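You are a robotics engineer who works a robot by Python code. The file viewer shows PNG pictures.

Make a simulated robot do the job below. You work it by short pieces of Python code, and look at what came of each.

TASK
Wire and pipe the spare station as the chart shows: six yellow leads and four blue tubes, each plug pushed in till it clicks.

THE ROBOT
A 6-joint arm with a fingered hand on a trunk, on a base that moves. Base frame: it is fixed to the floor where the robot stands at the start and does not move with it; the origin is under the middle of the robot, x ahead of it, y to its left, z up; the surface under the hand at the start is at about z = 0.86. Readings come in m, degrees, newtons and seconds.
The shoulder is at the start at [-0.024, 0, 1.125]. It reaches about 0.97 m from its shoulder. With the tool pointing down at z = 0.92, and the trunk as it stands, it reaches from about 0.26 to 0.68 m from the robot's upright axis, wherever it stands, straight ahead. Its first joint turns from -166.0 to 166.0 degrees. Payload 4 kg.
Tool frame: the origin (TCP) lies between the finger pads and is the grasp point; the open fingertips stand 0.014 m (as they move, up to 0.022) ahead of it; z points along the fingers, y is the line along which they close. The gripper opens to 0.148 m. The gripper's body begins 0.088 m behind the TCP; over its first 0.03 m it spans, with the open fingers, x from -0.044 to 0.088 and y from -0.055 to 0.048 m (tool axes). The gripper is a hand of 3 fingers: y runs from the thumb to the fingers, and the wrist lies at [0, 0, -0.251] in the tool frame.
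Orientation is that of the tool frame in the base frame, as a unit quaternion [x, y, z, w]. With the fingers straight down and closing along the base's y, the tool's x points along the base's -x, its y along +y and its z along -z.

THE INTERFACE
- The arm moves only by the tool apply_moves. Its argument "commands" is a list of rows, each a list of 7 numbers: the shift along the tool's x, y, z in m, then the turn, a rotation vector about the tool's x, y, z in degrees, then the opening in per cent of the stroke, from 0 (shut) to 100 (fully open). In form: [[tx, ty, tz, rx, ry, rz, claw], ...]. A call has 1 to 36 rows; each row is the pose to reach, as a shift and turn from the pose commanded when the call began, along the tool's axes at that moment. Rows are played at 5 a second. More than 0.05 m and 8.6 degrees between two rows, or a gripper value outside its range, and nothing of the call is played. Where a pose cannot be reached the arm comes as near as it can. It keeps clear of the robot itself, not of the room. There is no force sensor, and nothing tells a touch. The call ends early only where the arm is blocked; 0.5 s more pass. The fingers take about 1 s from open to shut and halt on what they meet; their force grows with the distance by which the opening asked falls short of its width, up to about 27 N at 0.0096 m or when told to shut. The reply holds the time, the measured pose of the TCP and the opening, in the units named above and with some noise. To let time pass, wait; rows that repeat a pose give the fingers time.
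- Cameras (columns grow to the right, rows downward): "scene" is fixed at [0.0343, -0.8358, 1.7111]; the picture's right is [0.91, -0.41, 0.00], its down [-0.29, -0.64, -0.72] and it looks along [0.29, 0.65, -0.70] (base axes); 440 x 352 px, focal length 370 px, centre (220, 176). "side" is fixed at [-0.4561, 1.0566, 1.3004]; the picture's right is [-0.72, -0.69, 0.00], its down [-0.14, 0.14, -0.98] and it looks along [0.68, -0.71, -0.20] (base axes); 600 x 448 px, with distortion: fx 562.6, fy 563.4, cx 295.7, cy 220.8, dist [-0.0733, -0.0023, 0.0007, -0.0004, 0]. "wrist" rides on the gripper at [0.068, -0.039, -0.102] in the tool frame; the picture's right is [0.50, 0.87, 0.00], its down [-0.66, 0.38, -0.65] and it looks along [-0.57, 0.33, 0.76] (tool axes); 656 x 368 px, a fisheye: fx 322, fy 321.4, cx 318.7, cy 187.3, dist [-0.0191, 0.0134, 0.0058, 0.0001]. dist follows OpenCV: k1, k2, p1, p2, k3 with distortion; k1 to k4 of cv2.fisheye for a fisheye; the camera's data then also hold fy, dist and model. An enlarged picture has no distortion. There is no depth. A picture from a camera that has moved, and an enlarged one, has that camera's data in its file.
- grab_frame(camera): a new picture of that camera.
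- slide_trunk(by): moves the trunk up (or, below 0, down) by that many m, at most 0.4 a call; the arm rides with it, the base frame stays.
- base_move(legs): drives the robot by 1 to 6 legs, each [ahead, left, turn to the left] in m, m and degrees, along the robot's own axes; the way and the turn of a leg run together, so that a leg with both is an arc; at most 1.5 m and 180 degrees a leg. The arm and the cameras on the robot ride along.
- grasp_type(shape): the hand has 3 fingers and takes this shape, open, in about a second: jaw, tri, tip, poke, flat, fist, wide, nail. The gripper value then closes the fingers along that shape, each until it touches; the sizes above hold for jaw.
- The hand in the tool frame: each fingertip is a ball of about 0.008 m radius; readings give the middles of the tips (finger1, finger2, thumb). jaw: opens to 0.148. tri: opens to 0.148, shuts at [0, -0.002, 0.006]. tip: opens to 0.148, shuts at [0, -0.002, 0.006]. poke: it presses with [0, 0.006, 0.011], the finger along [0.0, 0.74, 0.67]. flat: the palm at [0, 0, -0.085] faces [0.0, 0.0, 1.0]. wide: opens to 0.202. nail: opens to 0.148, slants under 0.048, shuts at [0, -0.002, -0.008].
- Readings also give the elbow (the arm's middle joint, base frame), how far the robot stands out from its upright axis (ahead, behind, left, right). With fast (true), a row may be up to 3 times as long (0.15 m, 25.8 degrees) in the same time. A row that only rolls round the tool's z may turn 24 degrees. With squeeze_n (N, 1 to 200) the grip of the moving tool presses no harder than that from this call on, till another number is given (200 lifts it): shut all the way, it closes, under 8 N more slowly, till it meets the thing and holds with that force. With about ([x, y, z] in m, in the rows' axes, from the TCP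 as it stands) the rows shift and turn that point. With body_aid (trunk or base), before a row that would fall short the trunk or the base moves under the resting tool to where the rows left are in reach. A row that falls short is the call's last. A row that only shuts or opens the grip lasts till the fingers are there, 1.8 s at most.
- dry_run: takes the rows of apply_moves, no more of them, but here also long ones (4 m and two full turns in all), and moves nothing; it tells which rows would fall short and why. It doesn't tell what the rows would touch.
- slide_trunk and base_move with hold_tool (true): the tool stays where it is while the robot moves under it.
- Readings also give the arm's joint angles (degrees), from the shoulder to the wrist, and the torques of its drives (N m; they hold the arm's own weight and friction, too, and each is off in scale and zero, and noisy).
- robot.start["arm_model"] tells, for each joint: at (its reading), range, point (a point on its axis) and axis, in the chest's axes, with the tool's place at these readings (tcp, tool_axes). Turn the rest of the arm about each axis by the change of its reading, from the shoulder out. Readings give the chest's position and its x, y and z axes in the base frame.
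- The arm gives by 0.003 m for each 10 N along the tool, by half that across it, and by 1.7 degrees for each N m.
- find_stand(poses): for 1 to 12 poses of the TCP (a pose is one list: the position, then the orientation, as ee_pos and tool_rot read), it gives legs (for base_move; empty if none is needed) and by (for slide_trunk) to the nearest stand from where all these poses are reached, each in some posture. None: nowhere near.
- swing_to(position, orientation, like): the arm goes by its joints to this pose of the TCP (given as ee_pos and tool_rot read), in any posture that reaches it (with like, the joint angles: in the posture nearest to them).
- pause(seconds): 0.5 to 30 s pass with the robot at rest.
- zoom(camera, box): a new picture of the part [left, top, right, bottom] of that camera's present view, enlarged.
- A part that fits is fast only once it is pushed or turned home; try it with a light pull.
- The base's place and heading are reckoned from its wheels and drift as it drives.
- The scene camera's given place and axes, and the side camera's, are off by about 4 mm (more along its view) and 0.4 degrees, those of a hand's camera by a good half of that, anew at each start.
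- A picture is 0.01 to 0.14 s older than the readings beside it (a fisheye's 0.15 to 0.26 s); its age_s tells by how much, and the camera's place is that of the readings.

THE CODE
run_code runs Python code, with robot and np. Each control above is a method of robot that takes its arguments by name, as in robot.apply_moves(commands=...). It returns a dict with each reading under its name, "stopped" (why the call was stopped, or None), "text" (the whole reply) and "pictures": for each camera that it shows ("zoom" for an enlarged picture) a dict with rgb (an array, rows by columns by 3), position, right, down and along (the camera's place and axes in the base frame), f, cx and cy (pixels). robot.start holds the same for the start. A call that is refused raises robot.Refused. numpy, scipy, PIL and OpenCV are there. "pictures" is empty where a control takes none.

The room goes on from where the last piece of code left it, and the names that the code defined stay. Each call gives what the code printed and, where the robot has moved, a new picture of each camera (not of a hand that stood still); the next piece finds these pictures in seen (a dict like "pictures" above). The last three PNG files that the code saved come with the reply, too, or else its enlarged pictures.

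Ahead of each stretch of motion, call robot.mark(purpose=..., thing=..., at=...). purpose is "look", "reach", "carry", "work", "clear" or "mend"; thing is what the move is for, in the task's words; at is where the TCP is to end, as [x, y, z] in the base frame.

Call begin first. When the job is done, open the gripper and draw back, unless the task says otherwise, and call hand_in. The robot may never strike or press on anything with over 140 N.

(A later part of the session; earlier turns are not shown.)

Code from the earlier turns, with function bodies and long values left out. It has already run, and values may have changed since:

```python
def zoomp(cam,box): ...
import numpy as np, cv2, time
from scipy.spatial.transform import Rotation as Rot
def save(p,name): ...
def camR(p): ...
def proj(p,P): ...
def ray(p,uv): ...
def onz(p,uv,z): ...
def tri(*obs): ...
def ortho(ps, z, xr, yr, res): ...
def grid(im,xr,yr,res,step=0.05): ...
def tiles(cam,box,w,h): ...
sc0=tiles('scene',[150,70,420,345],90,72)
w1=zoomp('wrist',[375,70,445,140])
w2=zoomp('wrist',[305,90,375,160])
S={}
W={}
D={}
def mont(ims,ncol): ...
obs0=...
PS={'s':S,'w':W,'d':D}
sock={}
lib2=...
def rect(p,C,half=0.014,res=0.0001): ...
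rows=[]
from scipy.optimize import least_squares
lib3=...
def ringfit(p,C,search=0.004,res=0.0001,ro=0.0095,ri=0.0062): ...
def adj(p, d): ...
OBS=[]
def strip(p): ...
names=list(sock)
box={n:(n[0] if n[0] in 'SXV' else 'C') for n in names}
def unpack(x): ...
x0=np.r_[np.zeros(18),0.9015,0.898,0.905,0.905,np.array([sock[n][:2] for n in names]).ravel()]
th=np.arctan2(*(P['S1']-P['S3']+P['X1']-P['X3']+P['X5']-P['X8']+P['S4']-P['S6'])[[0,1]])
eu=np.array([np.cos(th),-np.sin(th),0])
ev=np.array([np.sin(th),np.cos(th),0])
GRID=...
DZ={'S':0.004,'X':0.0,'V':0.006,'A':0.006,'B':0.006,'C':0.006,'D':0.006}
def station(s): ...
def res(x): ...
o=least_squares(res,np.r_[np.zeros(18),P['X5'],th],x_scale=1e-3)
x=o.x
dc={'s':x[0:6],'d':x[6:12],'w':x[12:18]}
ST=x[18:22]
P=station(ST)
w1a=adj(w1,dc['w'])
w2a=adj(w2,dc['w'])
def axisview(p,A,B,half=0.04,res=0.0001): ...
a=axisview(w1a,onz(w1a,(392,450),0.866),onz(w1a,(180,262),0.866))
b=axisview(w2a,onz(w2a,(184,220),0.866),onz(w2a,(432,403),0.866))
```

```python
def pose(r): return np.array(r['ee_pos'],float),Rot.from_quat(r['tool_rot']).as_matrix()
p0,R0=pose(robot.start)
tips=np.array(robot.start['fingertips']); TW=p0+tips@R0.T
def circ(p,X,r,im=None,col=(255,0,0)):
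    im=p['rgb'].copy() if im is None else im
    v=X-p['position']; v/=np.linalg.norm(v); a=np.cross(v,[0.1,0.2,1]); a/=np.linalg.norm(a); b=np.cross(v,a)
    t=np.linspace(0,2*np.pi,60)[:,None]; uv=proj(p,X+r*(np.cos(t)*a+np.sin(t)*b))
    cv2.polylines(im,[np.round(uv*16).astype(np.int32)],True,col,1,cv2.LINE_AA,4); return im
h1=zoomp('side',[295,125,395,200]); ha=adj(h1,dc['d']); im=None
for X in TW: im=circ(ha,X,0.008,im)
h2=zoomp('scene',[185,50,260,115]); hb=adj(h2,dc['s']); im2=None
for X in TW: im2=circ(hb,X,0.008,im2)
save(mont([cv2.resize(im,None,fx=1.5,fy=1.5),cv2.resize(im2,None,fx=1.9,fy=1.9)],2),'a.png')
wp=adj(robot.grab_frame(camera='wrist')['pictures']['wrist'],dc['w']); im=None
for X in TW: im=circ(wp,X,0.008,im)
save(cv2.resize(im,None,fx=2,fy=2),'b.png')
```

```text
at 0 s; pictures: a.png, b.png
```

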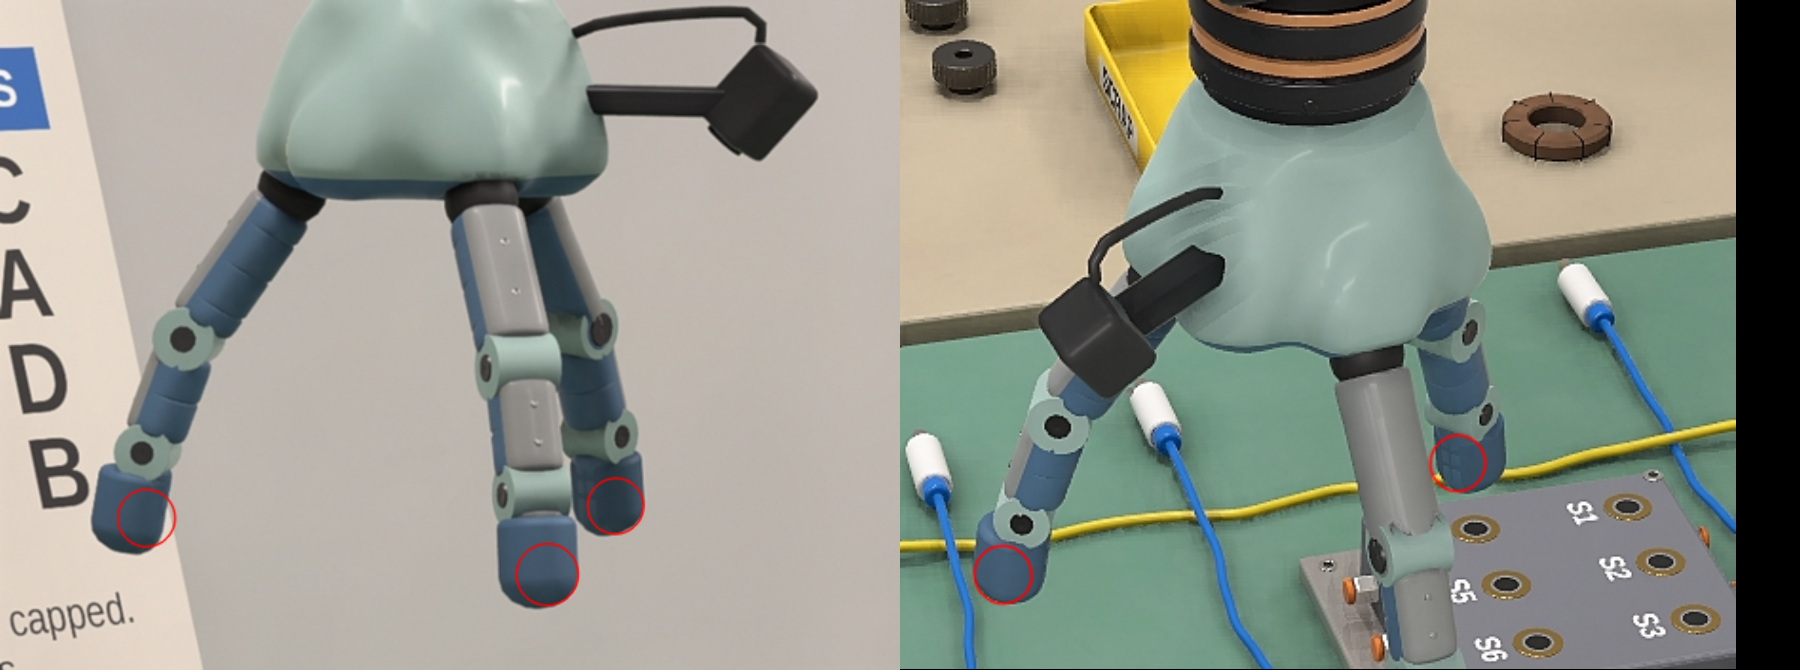

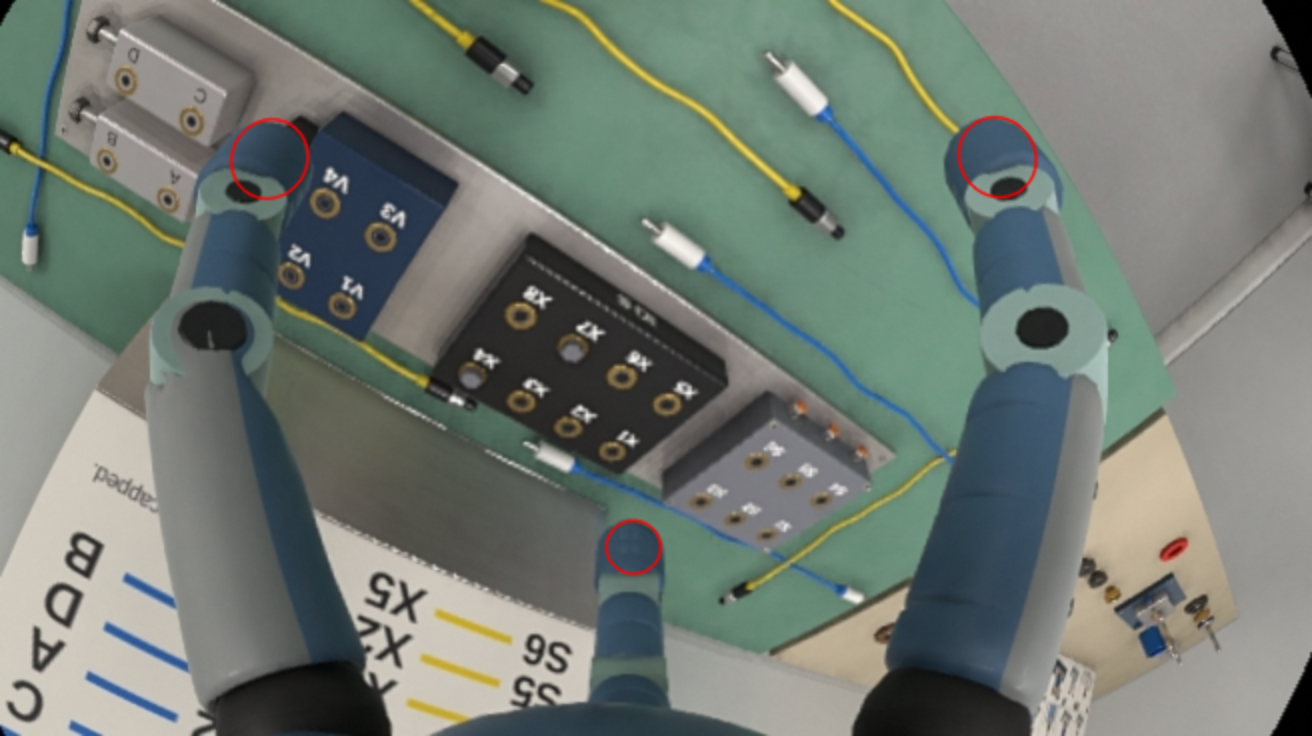

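```python
eu=np.array([np.cos(ST[3]),-np.sin(ST[3]),0]); ev=np.array([np.sin(ST[3]),np.cos(ST[3]),0]); ez=np.array([0,0,1.])
ZT=0.8595
def uvw(u,v,z): return np.array([ST[0],ST[1],0])+eu*u+ev*v+ez*z
def touv(X): d=np.asarray(X)-np.array([ST[0],ST[1],0]); return np.array([d@eu,d@ev,d[...,2]]).T
def smap(ps,z,ur=(-0.33,0.30),vr=(-0.68,0.44),res=0.0007,lab=True):
    us=np.arange(ur[1],ur[0],-res); vs=np.arange(vr[1],vr[0],-res); U,V=np.meshgrid(us,vs,indexing='ij')
    Pn=np.array([ST[0],ST[1],z])+U[...,None]*eu+V[...,None]*ev
    out=np.zeros(U.shape+(3,),np.uint8)
    for p in ps:
        uv=proj(p,Pn).astype(np.float32); h,w=p['rgb'].shape[:2]
        m=(uv[...,0]>1)&(uv[...,0]<w-2)&(uv[...,1]>1)&(uv[...,1]<h-2)&((Pn-p['position'])@p['along']>0)
        im=cv2.remap(p['rgb'],uv[...,0],uv[...,1],cv2.INTER_CUBIC); out[m]=im[m]
    return grid(out,ur,vr,res) if lab else out
sc0a=[adj(p,dc['s']) for p in sc0]
save(smap(sc0a,0.867),'a.png')
sd0=tiles('side',[60,205,490,385],110,82)
save(smap([adj(p,dc['d']) for p in sd0],0.867),'b.png')
ww=[adj(zoomp('wrist',b),dc['w']) for b in ([0,0,200,200],[150,0,350,200],[300,0,500,200],[130,130,330,330],[300,130,500,330])]
save(smap(ww,0.867),'c.png')
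```

```text
at 0 s; pictures: a.png, b.png, c.png
```

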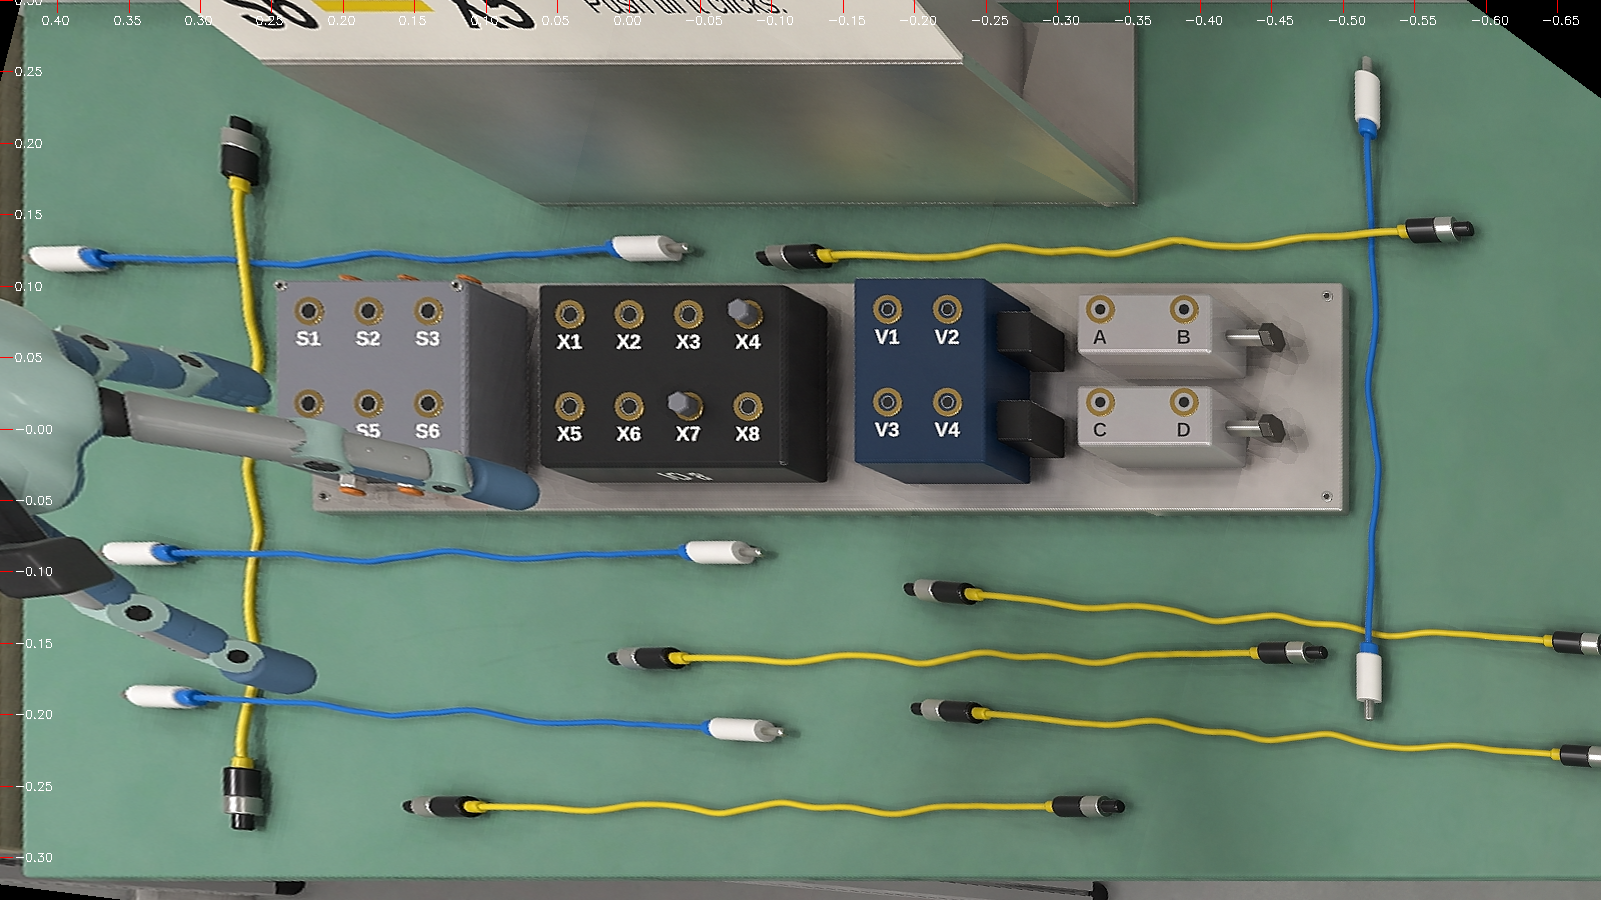

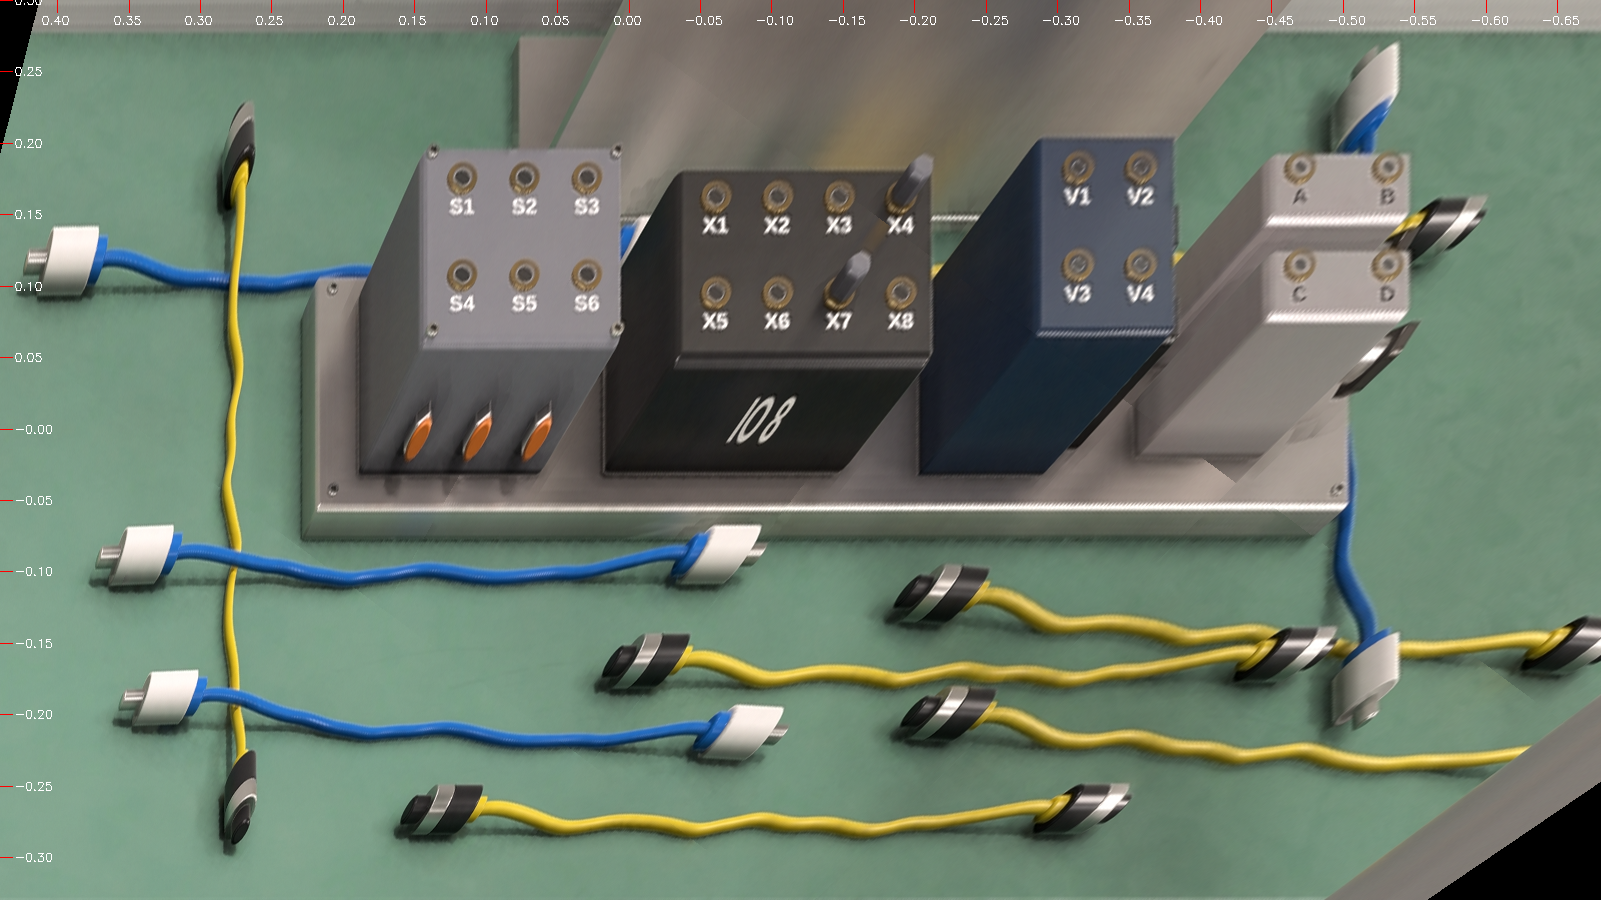

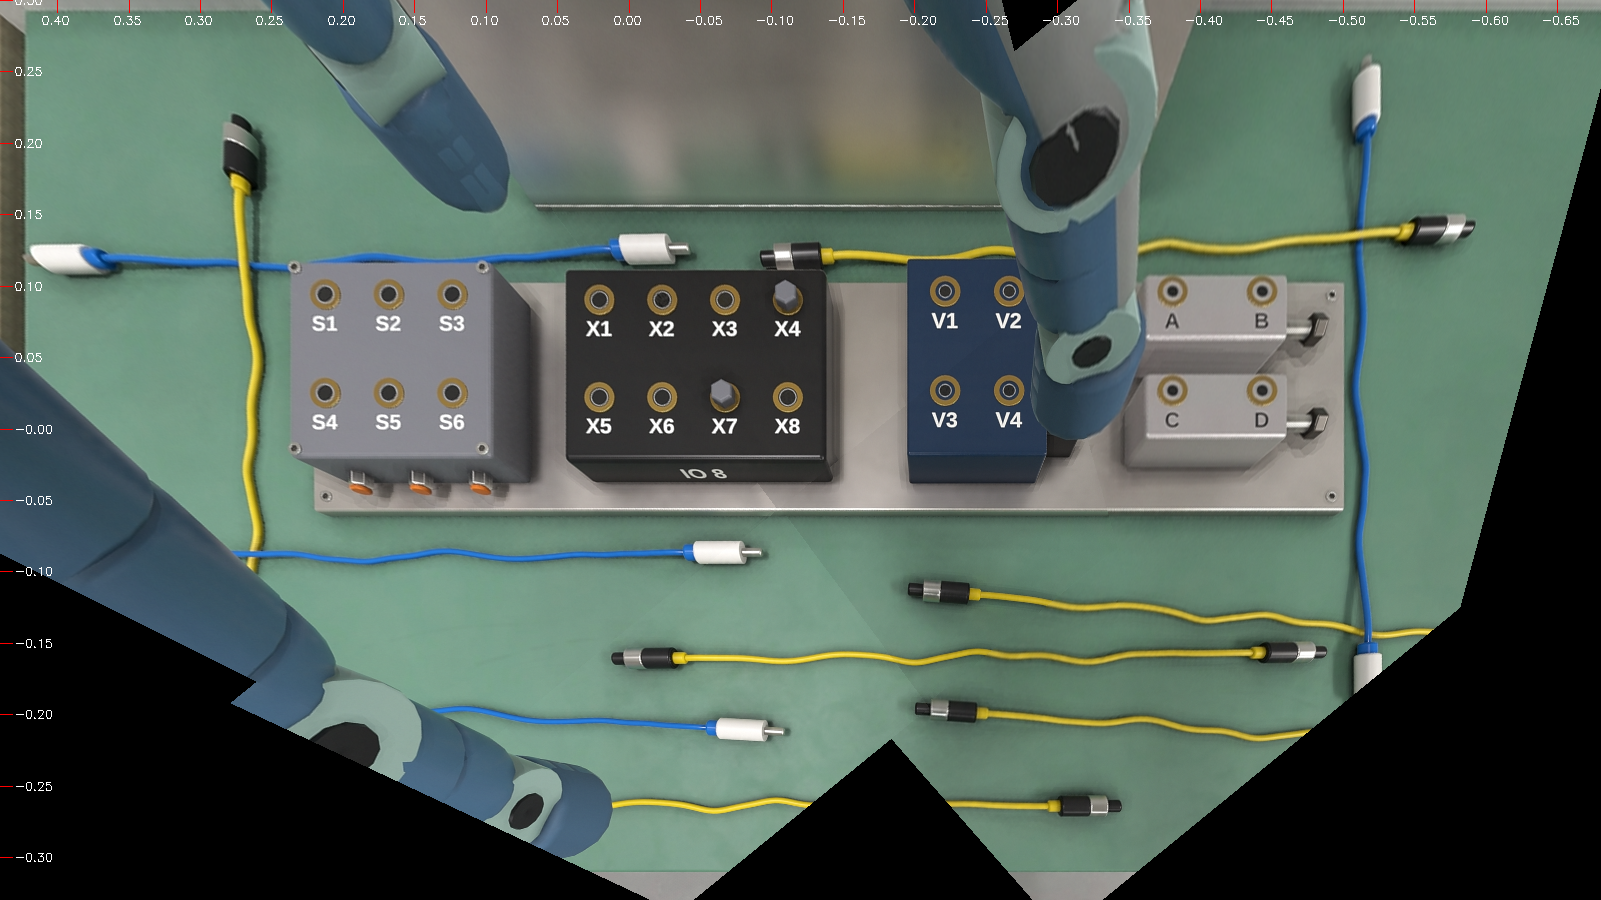

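```python
AM=robot.start['arm_model']
JI=[0,1,3,4,5,6]
q_at=np.array(AM['at']); AX=np.array(AM['axis']); PT=np.array(AM['point']); RNG=np.array(AM['range'])[JI]
def orth(M): u,s,vt=np.linalg.svd(M); return u@vt
TCP0=np.array(AM['tcp']); TR0=orth(np.array(AM['tool_axes']).T)
def chest(r): return np.array(r['chest position']),orth(np.array(r['chest axes']).T)
CH=chest(robot.start)
def rodr(a,t):
    K=np.array([[0,-a[2],a[1]],[a[2],0,-a[0]],[-a[1],a[0],0]]); return np.eye(3)+np.sin(t)*K+(1-np.cos(t))*K@K
def fk(q,ch=None,full=False):
    ch=ch or CH; R=ch[1].copy(); t=ch[0].copy(); axs=[];pts=[]
    for k,j in enumerate(JI):
        a=AX[j]/np.linalg.norm(AX[j]); axs.append(R@a); pts.append(R@PT[j]+t)
        Rj=rodr(a,np.radians(q[k]-q_at[j])); t=t+R@(PT[j]-Rj@PT[j]); R=R@Rj
    p=R@TCP0+t; Rt=R@TR0
    return (p,Rt,np.array(axs),np.array(pts)) if full else (p,Rt)
def ik(p,R,q0,ch=None,it=60):
    q=np.array(q0,float)
    for i in range(it):
        pp,RR,a,pt=fk(q,ch,True); e=np.r_[p-pp,0.3*Rot.from_matrix(R@RR.T).as_rotvec()]
        if np.linalg.norm(e)<1e-5: break
        J=np.r_[np.cross(a,pp-pt).T,0.3*a.T]; dq=J.T@np.linalg.solve(J@J.T+1e-5*np.eye(6),e)
        m=np.abs(dq).max(); dq*=min(1,0.3/m); q+=np.degrees(dq)
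    return q,np.linalg.norm(e)
def margin(q): return np.minimum(q-RNG[:,0],RNG[:,1]-q).min()
def qof(r): return np.array(r['joint angles'])[JI]
q0=qof(robot.start); print(fk(q0)[0],robot.start['ee_pos'])
def toolR(n,u,alpha,third='t'):
    # n: nose direction, u: side of the third finger, alpha: angle between tool z and the plug's axis
    a=np.radians(alpha); z=np.cos(a)*n-np.sin(a)*u; d=np.sin(a)*n+np.cos(a)*u
    y=-d; R=np.stack([np.cross(y,z),y,z],1)
    return R if third=='t' else R@Rot.from_euler('z',-120,degrees=True).as_matrix()
def hdir(a): a=np.radians(a); return np.cos(a)*eu+np.sin(a)*ev
def slerpR(Ra,Rb,s): return Rot.from_rotvec(s*Rot.from_matrix(Rb@Ra.T).as_rotvec()).as_matrix()@Ra
def ikany(p,R,ch=None):
    out=[]
    for q5,q6 in ((0,64),(70,70),(-70,70),(150,-60),(-150,-60),(70,-70),(-70,-70),(0,-40)):
        for q7 in (-120,0,120):
            q,e=ik(p,R,[-np.degrees(np.arctan2(p[1],p[0])),20,90,q5,q6,q7],ch,40)
            q=(q+180)%360-180
            if e<1e-4 and not any(np.abs(q-o).max()<1 for o in out) and q[2]>0: out.append(q)
    return out
for nm,(u,v),a in [('Y1L',(-0.264,0.125),90),('Y1R',(-0.264,-0.31),-90),('Y2L',(-0.16,-0.025),90),('Y5R',(0.138,-0.555),-90),('Y6F',(0.185,0.272),0),('Y6N',(-0.245,0.272),180),('B3L',(0.119,0.385),90),('B4N',(-0.165,-0.518),180),('B4F',(0.225,-0.518),0)]:
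    for al in (35,):
        R=toolR(hdir(a),ez,al); print(nm,al,[(q.round(0).tolist(),round(margin(q))) for q in ikany(uvw(u,v,0.875),R) if q[4]>0 or margin(q)>0])
for n in ('S1','X3','S4','B','D'):
    for a in (90,135,180,225,270):
        R=toolR(-ez,hdir(a),35); print(n,a,[(q.round(0).tolist(),round(margin(q))) for q in ikany(P[n]+[0,0,0.03],R) if q[4]>0])
```

```text
[ 0.40996156 -0.01474228  1.11796835] [0.4093, -0.0136, 1.1187]
Y1L 35 [([-13.0, 38.0, 131.0, 110.0, 52.0, 4.0], 16)]
Y1R 35 [([-9.0, 38.0, 132.0, -70.0, 57.0, -3.0], 15)]
Y2L 35 [([11.0, 41.0, 116.0, 79.0, 58.0, 18.0], 31), ([11.0, 41.0, 116.0, -101.0, -58.0, -162.0], 10)]
Y5R 35 []
Y6F 35 []
Y6N 35 []
B3L 35 []
B4N 35 [([34.0, 75.0, 36.0, -19.0, 113.0, -26.0], 2), ([34.0, 75.0, 36.0, 161.0, -113.0, 154.0], 2)]
B4F 35 [([35.0, 70.0, 48.0, 84.0, 23.0, 86.0], 46), ([35.0, 70.0, 48.0, -97.0, -23.0, -94.0], 46)]
S1 90 []
S1 135 []
S1 180 [([-28.0, 50.0, 67.0, -44.0, 35.0, 69.0], 65)]
S1 225 [([-18.0, 46.0, 74.0, 23.0, 21.0, -37.0], 72)]
S1 270 [([-11.0, 61.0, 43.0, 36.0, 61.0, -85.0], 41)]
X3 90 [([-14.0, 66.0, 33.0, -34.0, 90.0, 119.0], 25)]
X3 135 [([-14.0, 44.0, 80.0, -50.0, 47.0, 103.0], 67)]
X3 180 [([-6.0, 35.0, 98.0, -60.0, 11.0, 71.0], 49)]
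X3 225 [([6.0, 37.0, 92.0, 59.0, 27.0, -91.0], 55)]
X3 270 [([10.0, 52.0, 63.0, 41.0, 65.0, -111.0], 50)]
S4 90 []
S4 135 [([-36.0, 61.0, 46.0, -42.0, 73.0, 105.0], 42)]
S4 180 [([-32.0, 43.0, 82.0, -55.0, 32.0, 84.0], 65)]
S4 225 [([-21.0, 39.0, 89.0, 29.0, 13.0, -42.0], 58)]
S4 270 [([-13.0, 49.0, 68.0, 42.0, 50.0, -94.0], 65)]
B 90 [([14.0, 52.0, 62.0, -38.0, 62.0, 104.0], 53)]
B 135 [([20.0, 38.0, 90.0, -50.0, 22.0, 79.0], 57)]
B 180 [([31.0, 37.0, 94.0, 60.0, 18.0, -75.0], 53)]
B 225 [([38.0, 48.0, 71.0, 49.0, 55.0, -103.0], 60)]
B 270 []
D 90 [([15.0, 42.0, 82.0, -42.0, 54.0, 112.0], 60)]
D 135 [([21.0, 31.0, 105.0, -67.0, 18.0, 96.0], 42)]
D 180 [([34.0, 31.0, 107.0, 82.0, 17.0, -99.0], 40)]
D 225 [([41.0, 41.0, 87.0, 54.0, 51.0, -113.0], 59)]
D 270 [([40.0, 59.0, 50.0, 34.0, 87.0, -130.0], 28)]
at 0 s; pictures: none, as the robot has not moved
```

```python
rs=[robot.grab_frame(camera='wrist') for i in range(8)]
print(rs[0].keys())
for r in rs[:4]: print(r.get('time_s'),r.get('ee_pos'),r.get('tool_rot'),r['pictures']['wrist']['position'],r['pictures']['wrist']['along'],r.get('robot x, y, heading'))
print(rs[0]['text'])
r=robot.dry_run(commands=[[0,0,0.01,0,0,0,100]]); print(r)
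```

```text
dict_keys(['stopped', 'text', 'taken', 'pictures'])
None None None [ 0.3414 -0.053   1.2206] [ 0.5666  0.3265 -0.7566] None
None None None [ 0.3414 -0.053   1.2206] [ 0.5666  0.3265 -0.7566] None
None None None [ 0.3414 -0.053   1.2206] [ 0.5666  0.3265 -0.7566] None
None None None [ 0.3414 -0.053   1.2206] [ 0.5666  0.3265 -0.7566] None
taken
{'stopped': None, 'text': 'every row is in reach\nfingertips at the last pose, as now bent (base frame): [[0.339, 0.027, 1.102], [0.481, 0.027, 1.102], [0.41, -0.096, 1.102]]', 'every row is in reach': '', 'fingertips at the last pose, as now bent (base frame)': [[0.339, 0.027, 1.102], [0.481, 0.027, 1.102], [0.41, -0.096, 1.102]], 'pictures': {}}
at 0 s; pictures: scene, wrist, side
```

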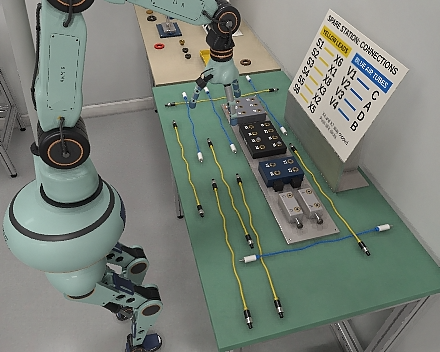

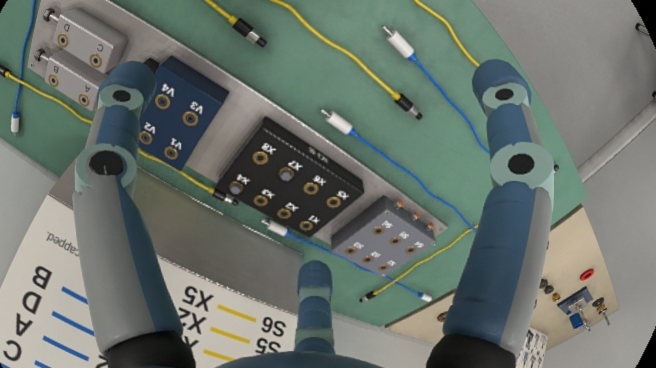

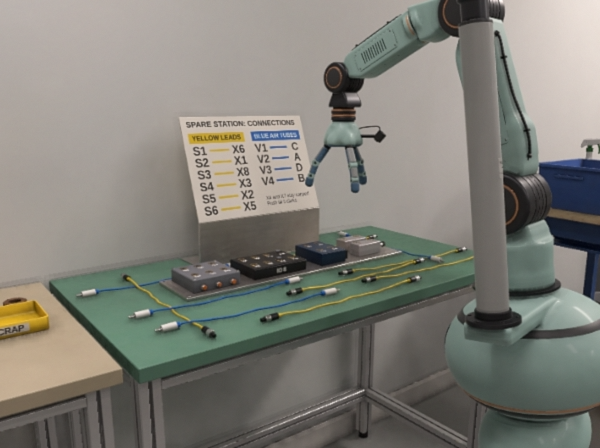

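```python
lib4=r'''
MODEL={'b':[(0.003,0.0,0.013),(0.0075,0.013,0.045),(0.0055,0.045,0.053)],
       'y':[(0.0045,0.0,0.0105),(0.0074,0.0105,0.0225),(0.0075,0.0225,0.0425),(0.004,0.0425,0.0505)]}
NOSE={'b':0.013,'y':0.0105}
def unit(v): v=np.asarray(v,float); return v/np.linalg.norm(v)
def perp(n):
    a=unit(np.cross(n,[0.3,0.5,0.81])); return a,np.cross(n,a)
def segdist(Q,A,B):
    d=B-A; t=np.clip(((Q-A)@d)/(d@d),0,1); return np.linalg.norm(Q-A-t[...,None]*d,axis=-1)
def contour(kind,tip,n,cam,occ=()):
    # n points out of the nose; returns points, tangents
    o=np.asarray(cam['position']); pts=[];tan=[]
    v=o-tip; vp=v-(v@n)*n; D=np.linalg.norm(vp); e1=vp/D; e2=np.cross(n,e1)
    for r,s0,s1 in MODEL[kind]:
        c=r/D; sn=np.sqrt(1-c*c)
        for s in np.arange(s0+0.0012,s1-0.0009,0.001):
            for sg in (1,-1): pts.append(tip-n*s+r*(c*e1+sg*sn*e2)); tan.append(n)
        for s in (s0,s1):
            for t in np.arange(0,2*np.pi,0.0011/r):
                if abs(np.cos(t))<0.35: continue
                pts.append(tip-n*s+r*(np.cos(t)*e1+np.sin(t)*e2)); tan.append(-np.sin(t)*e1+np.cos(t)*e2)
    pts=np.array(pts);tan=np.array(tan); d=o-pts; d/=np.linalg.norm(d,axis=1)[:,None]
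    Q=pts[:,None]+d[:,None]*np.arange(0.0004,0.06,0.0007)[None,:,None]
    s=-(Q-tip)@n; rr=np.linalg.norm(Q-tip+s[...,None]*n,axis=-1); hid=np.zeros(len(pts),bool)
    for r,s0,s1 in MODEL[kind]: hid|=((rr<r-0.00015)&(s>s0+0.0001)&(s<s1-0.0001)).any(1)
    if len(occ):
        Q=pts[:,None]+d[:,None]*np.arange(0,0.12,0.002)[None,:,None]
        for A,B,r in occ: hid|=(segdist(Q,A,B)<r).any(1)
    return pts[~hid],tan[~hid]
def edges(p,pts,tan,rng):
    uv=proj(p,pts); t2=proj(p,pts+tan*1e-4)-uv; L=np.linalg.norm(t2,axis=1); t2/=np.maximum(L,1e-9)[:,None]; nr=np.stack([-t2[:,1],t2[:,0]],1)
    mpp=np.linalg.norm(pts.mean(0)-p['position'])/p['f']
    if 'img' not in p: p['img']=cv2.GaussianBlur(np.sqrt(p['rgb'].astype(np.float32)+4)*16,(0,0),0.8)
    st=max(0.00005/mpp,0.25); k=np.arange(-int(rng/mpp/st)-3,int(rng/mpp/st)+4)*st; prof=0
    for w in (-0.0003,0,0.0003):
        G=(uv[:,None]+k[None,:,None]*nr[:,None]+t2[:,None]*w/mpp).astype(np.float32); prof=prof+cv2.remap(p['img'],G[...,0],G[...,1],cv2.INTER_LINEAR)/3
    h=max(1,int(round(1.0/st))); g=np.zeros(prof.shape[:2]); g[:,h:-h]=np.linalg.norm(prof[:,2*h:]-prof[:,:-2*h],axis=-1)
    gw=g*np.exp(-0.5*(k*mpp/rng)**2*1.5); i=gw.argmax(1); m=g[np.arange(len(i)),i]
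    H,Wd=p['rgb'].shape[:2]; ok=(uv[:,0]>3)&(uv[:,0]<Wd-3)&(uv[:,1]>3)&(uv[:,1]<H-3)&(m>6)
    return uv+k[i][:,None]*nr,nr,np.minimum(m/25,1)*ok,mpp
def fitplug(kind,tip,n,cams,occ=(),lying=None,rngs=(0.004,0.0025,0.0015,0.001,0.0006,0.0005),prior=None,wts=None):
    from scipy.optimize import least_squares
    tip=np.array(tip,float); n=unit(n)
    for rng in rngs:
        data=[]
        for ci,p in enumerate(cams):
            pts,tan=contour(kind,tip,n,p,occ)
            if len(pts)<5: continue
            e,nr,w,mpp=edges(p,pts,tan,rng); data.append((p,pts,e,nr,w*(wts[ci] if wts else 1),mpp))
        a,b=perp(n); c0=tip-n*0.025
        def mv(x):
            R=Rot.from_rotvec((a*x[3]+b*x[4])/0.02).as_matrix(); return R,c0+x[:3]
        def f(x):
            R,c=mv(x); r=[]
            for p,pts,e,nr,w,mpp in data:
                d=((proj(p,(pts-c0)@R.T+c)-e)*nr).sum(1)*mpp; sc=rng*0.35
                r.append(w*np.sign(d)*sc*np.sqrt(np.log1p((d/sc)**2))*1000)
            n2=R@n; t2=c+n2*0.025
            if lying is not None: r.append(np.array([(c[2]-lying)*1000,n2[2]*20])*10)
            if prior is not None: r.append(prior(t2,n2))
            r.append(x*30)
            return np.concatenate(r)
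        o=least_squares(f,np.zeros(5),x_scale=1e-3,diff_step=None,max_nfev=15); R,c=mv(o.x); n=R@n; tip=c+n*0.025
    q=[]
    for p,pts,e,nr,w,mpp in data:
        d=((proj(p,(pts-c0)@R.T+c)-e)*nr).sum(1)*mpp; q.append((int((w>0).sum()),len(w),round(float(np.median(np.abs(d[w>0]))*1000),2) if (w>0).any() else None))
    return tip,n,q
def overlay(p,kind,tip,n,occ=(),size=420,half=0.04,extra=()):
    c=proj(p,tip-n*0.022); mpp=np.linalg.norm(tip-p['position'])/p['f']; k=size/(2*half/mpp)
    M=np.array([[k,0,size/2-k*c[0]],[0,k,size/2-k*c[1]]]); im=cv2.warpAffine(p['rgb'],M,(size,size),flags=cv2.INTER_CUBIC)
    pts,_=contour(kind,tip,n,p,occ)
    if len(pts):
        for u in proj(p,pts)*k+M[:,2]: cv2.circle(im,(int(round(u[0])),int(round(u[1]))),1,(255,0,0),-1)
    for X in extra:
        u=proj(p,X)*k+M[:,2]; cv2.drawMarker(im,(int(round(u[0])),int(round(u[1]))),(0,255,255),cv2.MARKER_CROSS,9,1)
    return im
'''
open('lib.py','a').write(lib2+lib3+lib4); exec(lib4)
FULL={c:strip(robot.start['pictures'][k]) for c,k in (('s','scene'),('d','side'))}
CN={'s':'scene','d':'side','w':'wrist'}; SZ={'s':(440,352),'d':(600,448),'w':(656,368)}
WFULL=[strip(robot.start['pictures']['wrist'])]
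def look(c,X,half=0.045,raw=False):
    f=FULL[c] if c!='w' else WFULL[0]
    fa=adj(f,dc[c]); uv=proj(fa,X); dist=np.linalg.norm(np.asarray(X)-fa['position']); h=half/dist*f['f']; Wd,H=SZ[c]
    hh=max(h,{'s':29.4,'d':37.4,'w':30}[c]); hw=hh*(Wd/H if c!='w' else 1)
    hh=min(hh,H/2-1); hw=min(hw,Wd/2-1)
    u=np.clip(uv[0],hw,Wd-hw); v=np.clip(uv[1],hh,H-hh)
    p=zoomp(CN[c],[u-hw,v-hh,u+hw,v+hh]); return p if raw else adj(p,dc[c])
ZA=0.867
def findplug(kind,u,v,ang,cams='sd',show=True,**k):
    n=hdir(ang); tip=uvw(u,v,ZA); ps=[look(c,tip-n*0.025) for c in cams]
    t,n,q=fitplug(kind,tip,n,ps,lying=ZA,**k); print('tip uv',touv(t).round(4),'ang',round(np.degrees(np.arctan2(n@ev,n@eu)),1),q)
    return t,n,[overlay(p,kind,t,n) for p in ps]
t=time.time()
B1R=findplug('b',-0.212,-0.108,-92,'sdw'); B2R=findplug('b',-0.087,-0.092,-90,'sdw'); Y2L=findplug('y',-0.161,0.010,90,'sdw')
print(time.time()-t)
save(mont(B1R[2]+B2R[2]+Y2L[2],3),'a.png')
```

```text
tip uv [-0.2121 -0.1085  0.867 ] ang -93.4 [(160, 163, 0.14), (170, 173, 0.31), (169, 171, 0.09)]
tip uv [-0.0864 -0.0927  0.8669] ang -90.1 [(161, 165, 0.01), (168, 173, 0.23), (169, 171, 0.05)]
tip uv [-0.1607  0.0102  0.8669] ang 90.5 [(184, 186, 0.15), (183, 193, 0.23), (176, 194, 0.12)]
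11.867662191390991
at 0 s; pictures: a.png
```

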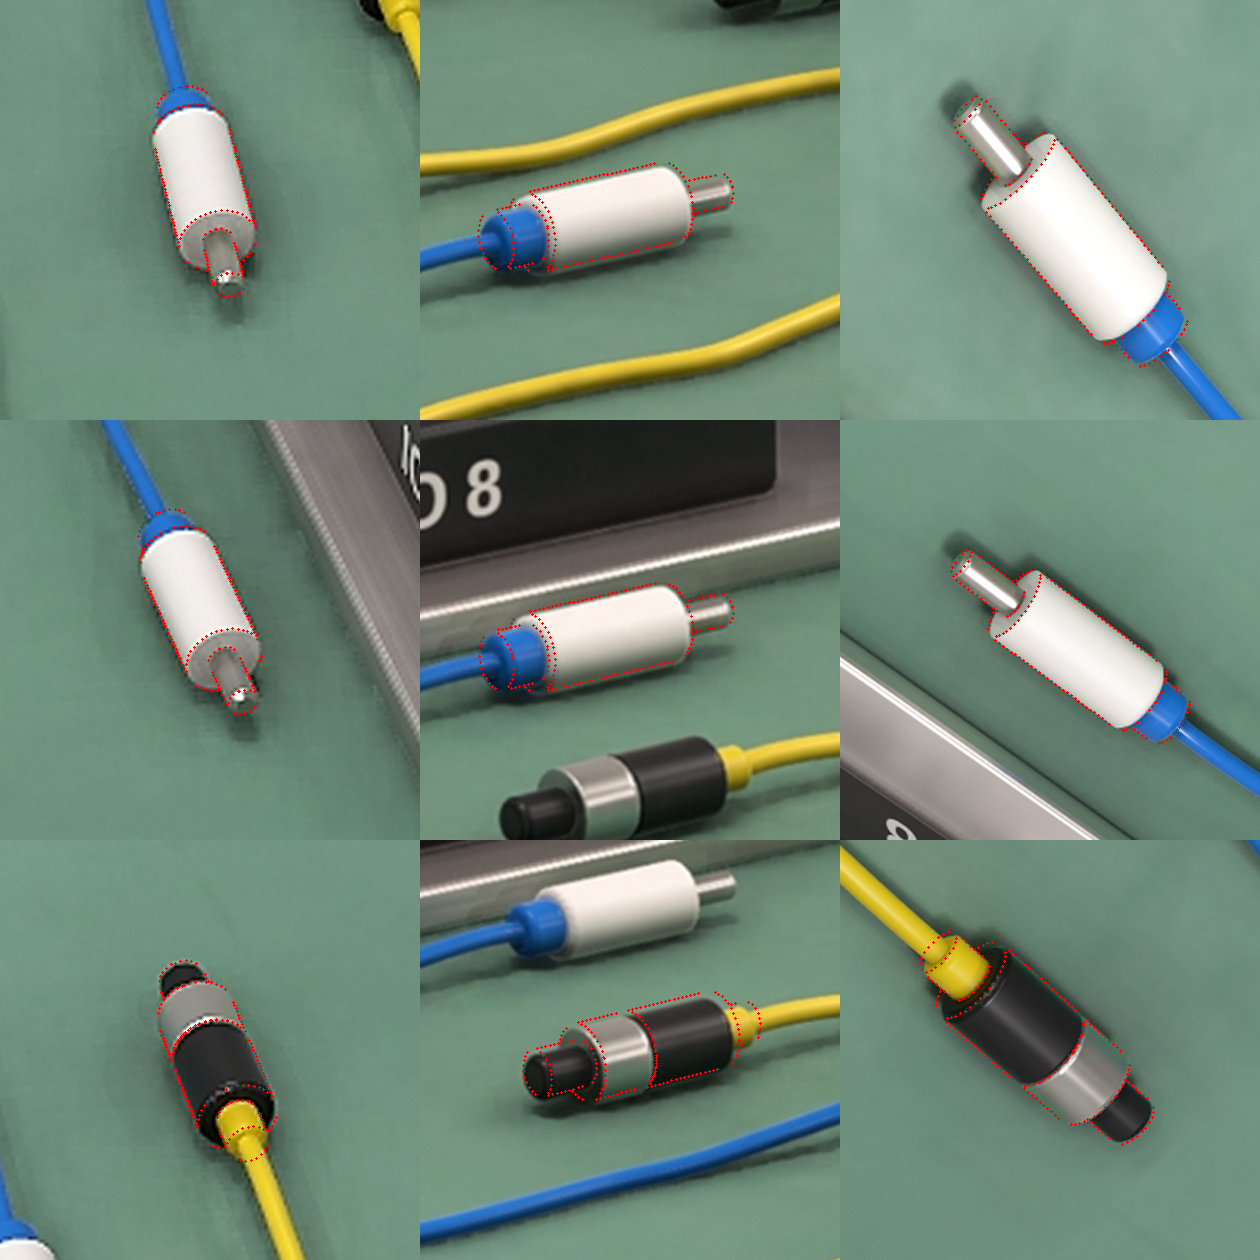

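```python
MODEL['y']=[(0.0045,0.0,0.010),(0.0074,0.010,0.022),(0.0075,0.022,0.042),(0.004,0.042,0.050)]; NOSE['y']=0.010
from scipy.interpolate import PchipInterpolator
CMD=[p0.copy(),R0.copy(),100.0]; LAST=[robot.start]; LOG=[]
def torows(poses):
    return [list(map(float,np.r_[CMD[1].T@(p-CMD[0]),np.degrees(Rot.from_matrix(CMD[1].T@R).as_rotvec()),c])) for p,R,c in poses]
def path(wps,vmax=0.035,wmax=7.0,ease=True,start=None,ref=np.zeros(3),smooth=True):
    # wps: list of (p,R,claw); a smooth curve through them, of the tool point ref
    W_=[tuple(start or CMD)]+list(wps); Pn=np.array([p+R@ref for p,R,c in W_]); Rs=[w[1] for w in W_]
    seg=[max(np.linalg.norm(Pn[i+1]-Pn[i])/vmax,np.degrees(Rot.from_matrix(Rs[i+1]@Rs[i].T).magnitude())/wmax,1e-3) for i in range(len(wps))]
    T=np.r_[0,np.cumsum(seg)]
    fp=PchipInterpolator(T,Pn) if smooth and len(T)>2 else (lambda t:np.array([np.interp(t,T,Pn[:,k]) for k in range(3)]))
    def at(t):
        i=min(np.searchsorted(T,t,side='right')-1,len(seg)-1); s=(t-T[i])/seg[i]; R=slerpR(Rs[i],Rs[i+1],s)
        return fp(t)-R@ref,R,W_[i][2]+(W_[i+1][2]-W_[i][2])*s
    ts=np.linspace(0,T[-1],400); Q=[at(t) for t in ts]
    cost=np.r_[0,np.cumsum([max(np.linalg.norm(Q[i+1][0]-Q[i][0])/vmax,np.degrees(Rot.from_matrix(Q[i+1][1]@Q[i][1].T).magnitude())/wmax,1e-9) for i in range(399)])]
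    tot=cost[-1]
    if ease and tot>2.5:
        n=int(np.ceil(tot+1.2)); w=np.ones(n); w[0]=0.5; w[-1]=0.35; w[-2]=min(w[-2],0.85)
    else: w=np.ones(max(1,int(np.ceil(tot-1e-6))))
    return [at(np.interp(c,cost,ts)) for c in np.cumsum(w)/w.sum()*tot]
def check(poses,q=None,ch=None,verbose=True):
    q=qof(LAST[0]) if q is None else q; ch=ch or chest(LAST[0]); mm=999; step=0; bad=0; qs=[]
    for p,R,c in poses:
        q2,e=ik(p,R,q,ch); step=max(step,np.abs(q2-q).max()); q=q2; mm=min(mm,margin(q)); bad=max(bad,e); qs.append(q)
    if verbose: print('rows',len(poses),'margin %.0f maxstep %.0f err %.4f'%(mm,step,bad),'q end',q.round(0),'min|q6| %.0f'%np.abs(np.array(qs)[:,4]).min())
    return mm>1 and bad<1e-3,np.array(qs),step
def report(r):
    p,R=pose(r); e=CMD[1].T@(p-CMD[0])
    print('t',r['time_s'],'stop',r['stopped'],'uvz',touv(p).round(4),'err(world mm)',((p-CMD[0])*1000).round(1),'rot',np.degrees(Rot.from_matrix(R@CMD[1].T).as_rotvec()).round(2),'gap',r['finger_gap'])
    print('  tips',(np.array(r['fingertips'])*1000).round(1).tolist(),'q',r['joint angles'],'tq',r['joint torques'])
def took(r):
    LAST[0]=r; LOG.append({k:v for k,v in r.items() if k!='pictures'})
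    if 'wrist' in r.get('pictures',{}): WFULL[0]=strip(r['pictures']['wrist'])
def go(poses,quiet=False,**kw):
    nchunk=int(np.ceil(len(poses)/36)); k=int(np.ceil(len(poses)/nchunk))
    for i in range(0,len(poses),k):
        ch=poses[i:i+k]; r=robot.apply_moves(commands=torows(ch),**kw); CMD[:]=[ch[-1][0].copy(),ch[-1][1].copy(),float(ch[-1][2])]; took(r)
        if r['stopped']: print(r['text']); break
    if not quiet: report(r)
    return r
def mark(purpose,thing,at): robot.mark(purpose=purpose,thing=thing,at=[float(a) for a in at])
G=np.array([0,0.0095,0.0095])
t,n=B1R[:2]; AL=35
R=toolR(n,ez,AL); pin=t-n*(0.013+0.024); pin[2]=ZT+0.009
ph=pin+ez*0.035-n*0.015-R@G
ps=path([(ph,R,24)]); ok,qs,_=check(ps); print(robot.dry_run(commands=torows(ps))['text'])
if ok:
    mark('reach','blue tube plug',pin-R@G); r=go(ps); print(r['text'])
    a=look('s',ph,0.08); b=look('d',ph,0.08); c=look('w',ph,0.05)
    save(a,'a.png');save(b,'b.png');save(c,'c.png')
```

```text
rows 10 margin 32 maxstep 11 err 0.0000 q end [-33.  45.  95. -38.  83. -20.] min|q6| 61
every row is in reach
fingertips at the last pose, as now bent (base frame): [[0.315, 0.132, 0.879], [0.454, 0.101, 0.879], [0.369, 0.048, 0.98]]
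t 2.5 stop None uvz [-0.2091 -0.0525  0.9163] err(world mm) [ 0.   1.7 -0.4] rot [-0.19  0.06 -0.22] gap 0.0377
  tips [[20.0, 12.8, 5.2], [-21.6, 13.1, 5.2], [-0.1, -26.3, 4.7]] q [-33.5, 45.6, 0.0, 94.4, -37.8, 83.6, -20.2] tq [-1.89, -20.97, -0.08, -4.14, -0.2, 0.84, 0.01]
time_s: 2.5
ee_pos: [0.38, 0.1008, 0.9163]
tool_rot: [0.099, 0.881, -0.461, -0.052]
finger_gap: 0.0377
shape: jaw
fingertips: [[0.02, 0.0128, 0.0052], [-0.0216, 0.0131, 0.0052], [-0.0001, -0.0263, 0.0047]]
joint angles: [-33.5, 45.6, 0.0, 94.4, -37.8, 83.6, -20.2]
joint torques: [-1.89, -20.97, -0.08, -4.14, -0.2, 0.84, 0.01]
elbow: [0.2507, 0.1602, 1.3262]
joints allow a turn about the tool's z of: [190.0, -150.0]
trunk travel left (down, up): [-0.275, 0.042]
robot x, y, heading: [-0.0011, 0.0024, -0.2]
stands out: [0.485, 0.278, 0.365, 0.26]
chest position: [-0.0542, -0.0008, 1.1285]
chest axes: [[0.9912, 0.0, -0.1322], [0.0, 1.0, 0.0], [0.1322, 0.0, 0.9912]]
at 2 s; pictures: scene, wrist, side, a.png, b.png, c.png
```

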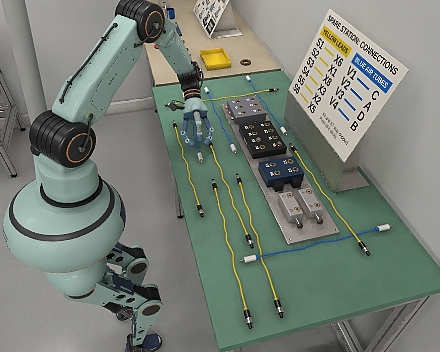

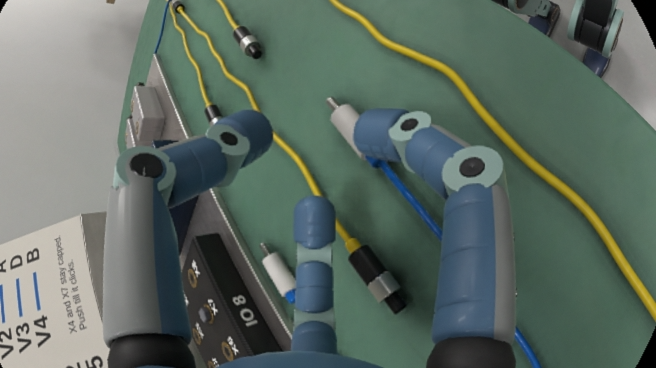

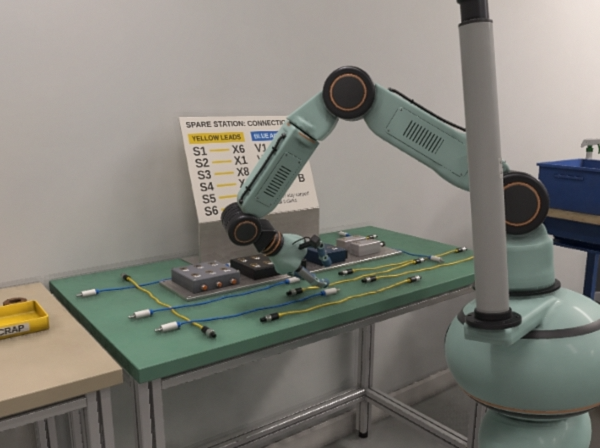

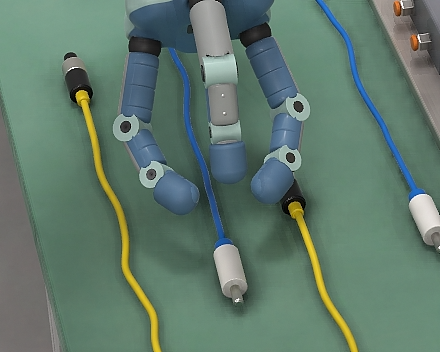

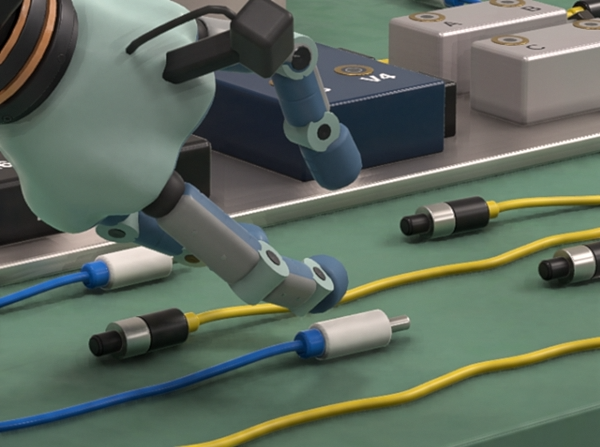

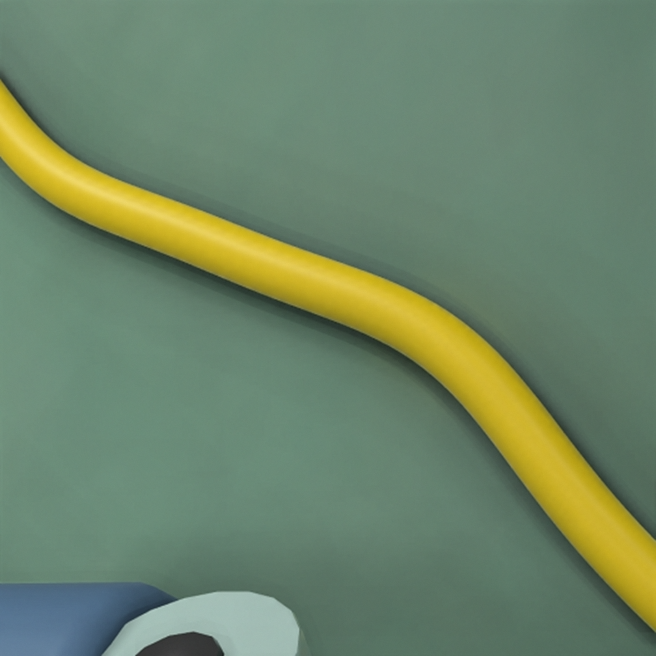

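```python
print(LAST[0]['pictures'].keys(), seen.keys())
WFULL[0]=strip(seen['wrist'])
p1,R1=pose(LAST[0])
def intool(p,pp,RR):
    q=dict(p); q['position']=RR.T@(p['position']-pp)
    for k in ('right','down','along'): q[k]=RR.T@p[k]
    return q
for nm,(p,pp,RR) in {'start':(robot.start['pictures']['wrist'],p0,R0),'now':(seen['wrist'],p1,R1)}.items():
    q=intool(p,pp,RR); print(nm,q['position'].round(4),q['right'].round(4),q['along'].round(4))
wa=adj(seen['wrist'],dc['w']); wt=intool(wa,p1,R1); wt0=intool(adj(robot.start['pictures']['wrist'],dc['w']),p0,R0)
def onplane(p,uv,az,off):
    e=np.array([np.cos(np.radians(az)),np.sin(np.radians(az)),0]); t=np.cross([0,0,1],e); o,d=ray(p,uv); s=np.sign(o@t)
    X=o+d*(s*off-o@t)/(d@t); return np.round([X@e*1000,X[2]*1000],1)
for off in (0.009,0.0105):
    print(off,'thumb',onplane(wt,(146,165),-90,off),onplane(wt,(228,140),-90,off),'f1',onplane(wt,(473,167),30,off),onplane(wt,(409,125),30,off))
    print('  open thumb',onplane(wt0,(106,163),-90,off),onplane(wt0,(121.5,95.5),-90,off),'f1',onplane(wt0,(521,164),30,off),onplane(wt0,(504.5,94),30,off))
c=adj(zoomp('wrist',[200,60,440,300]),dc['w']); im=None
for X in p1+np.array(LAST[0]['fingertips'])@R1.T: im=circ(c,X,0.008,im)
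save(im,'c.png')
ims=[]
for cc in 'sd':
    a=look(cc,p1,0.04); im=None
    for X in p1+np.array(LAST[0]['fingertips'])@R1.T: im=circ(a,X,0.008,im)
    ims.append(cv2.resize(im,None,fx=1.5,fy=1.5))
save(mont(ims,2),'a.png')
```

```text
dict_keys([]) dict_keys(['scene', 'wrist', 'side'])
start [ 0.0679 -0.0394 -0.1019] [0.5005 0.8657 0.0012] [-0.5666  0.3265  0.7566]
now [ 0.0667 -0.0399 -0.1021] [ 4.992e-01  8.665e-01 -7.000e-04] [-0.5672  0.3274  0.7558]
0.009 thumb [ 55.  -44.5] [ 37.5 -20.6] f1 [ 50.3 -43. ] [ 39.3 -13.3]
  open thumb [ 64.4 -48.2] [ 75.6 -19.5] f1 [ 63.1 -48.2] [ 74.  -18.2]
0.0105 thumb [ 54.6 -46. ] [ 37.5 -22.7] f1 [ 50.  -44.5] [ 39.3 -15.6]
  open thumb [ 63.8 -49.5] [ 74.6 -21.6] f1 [ 62.5 -49.6] [ 73.1 -20.3]
at 2 s; pictures: c.png, a.png
```

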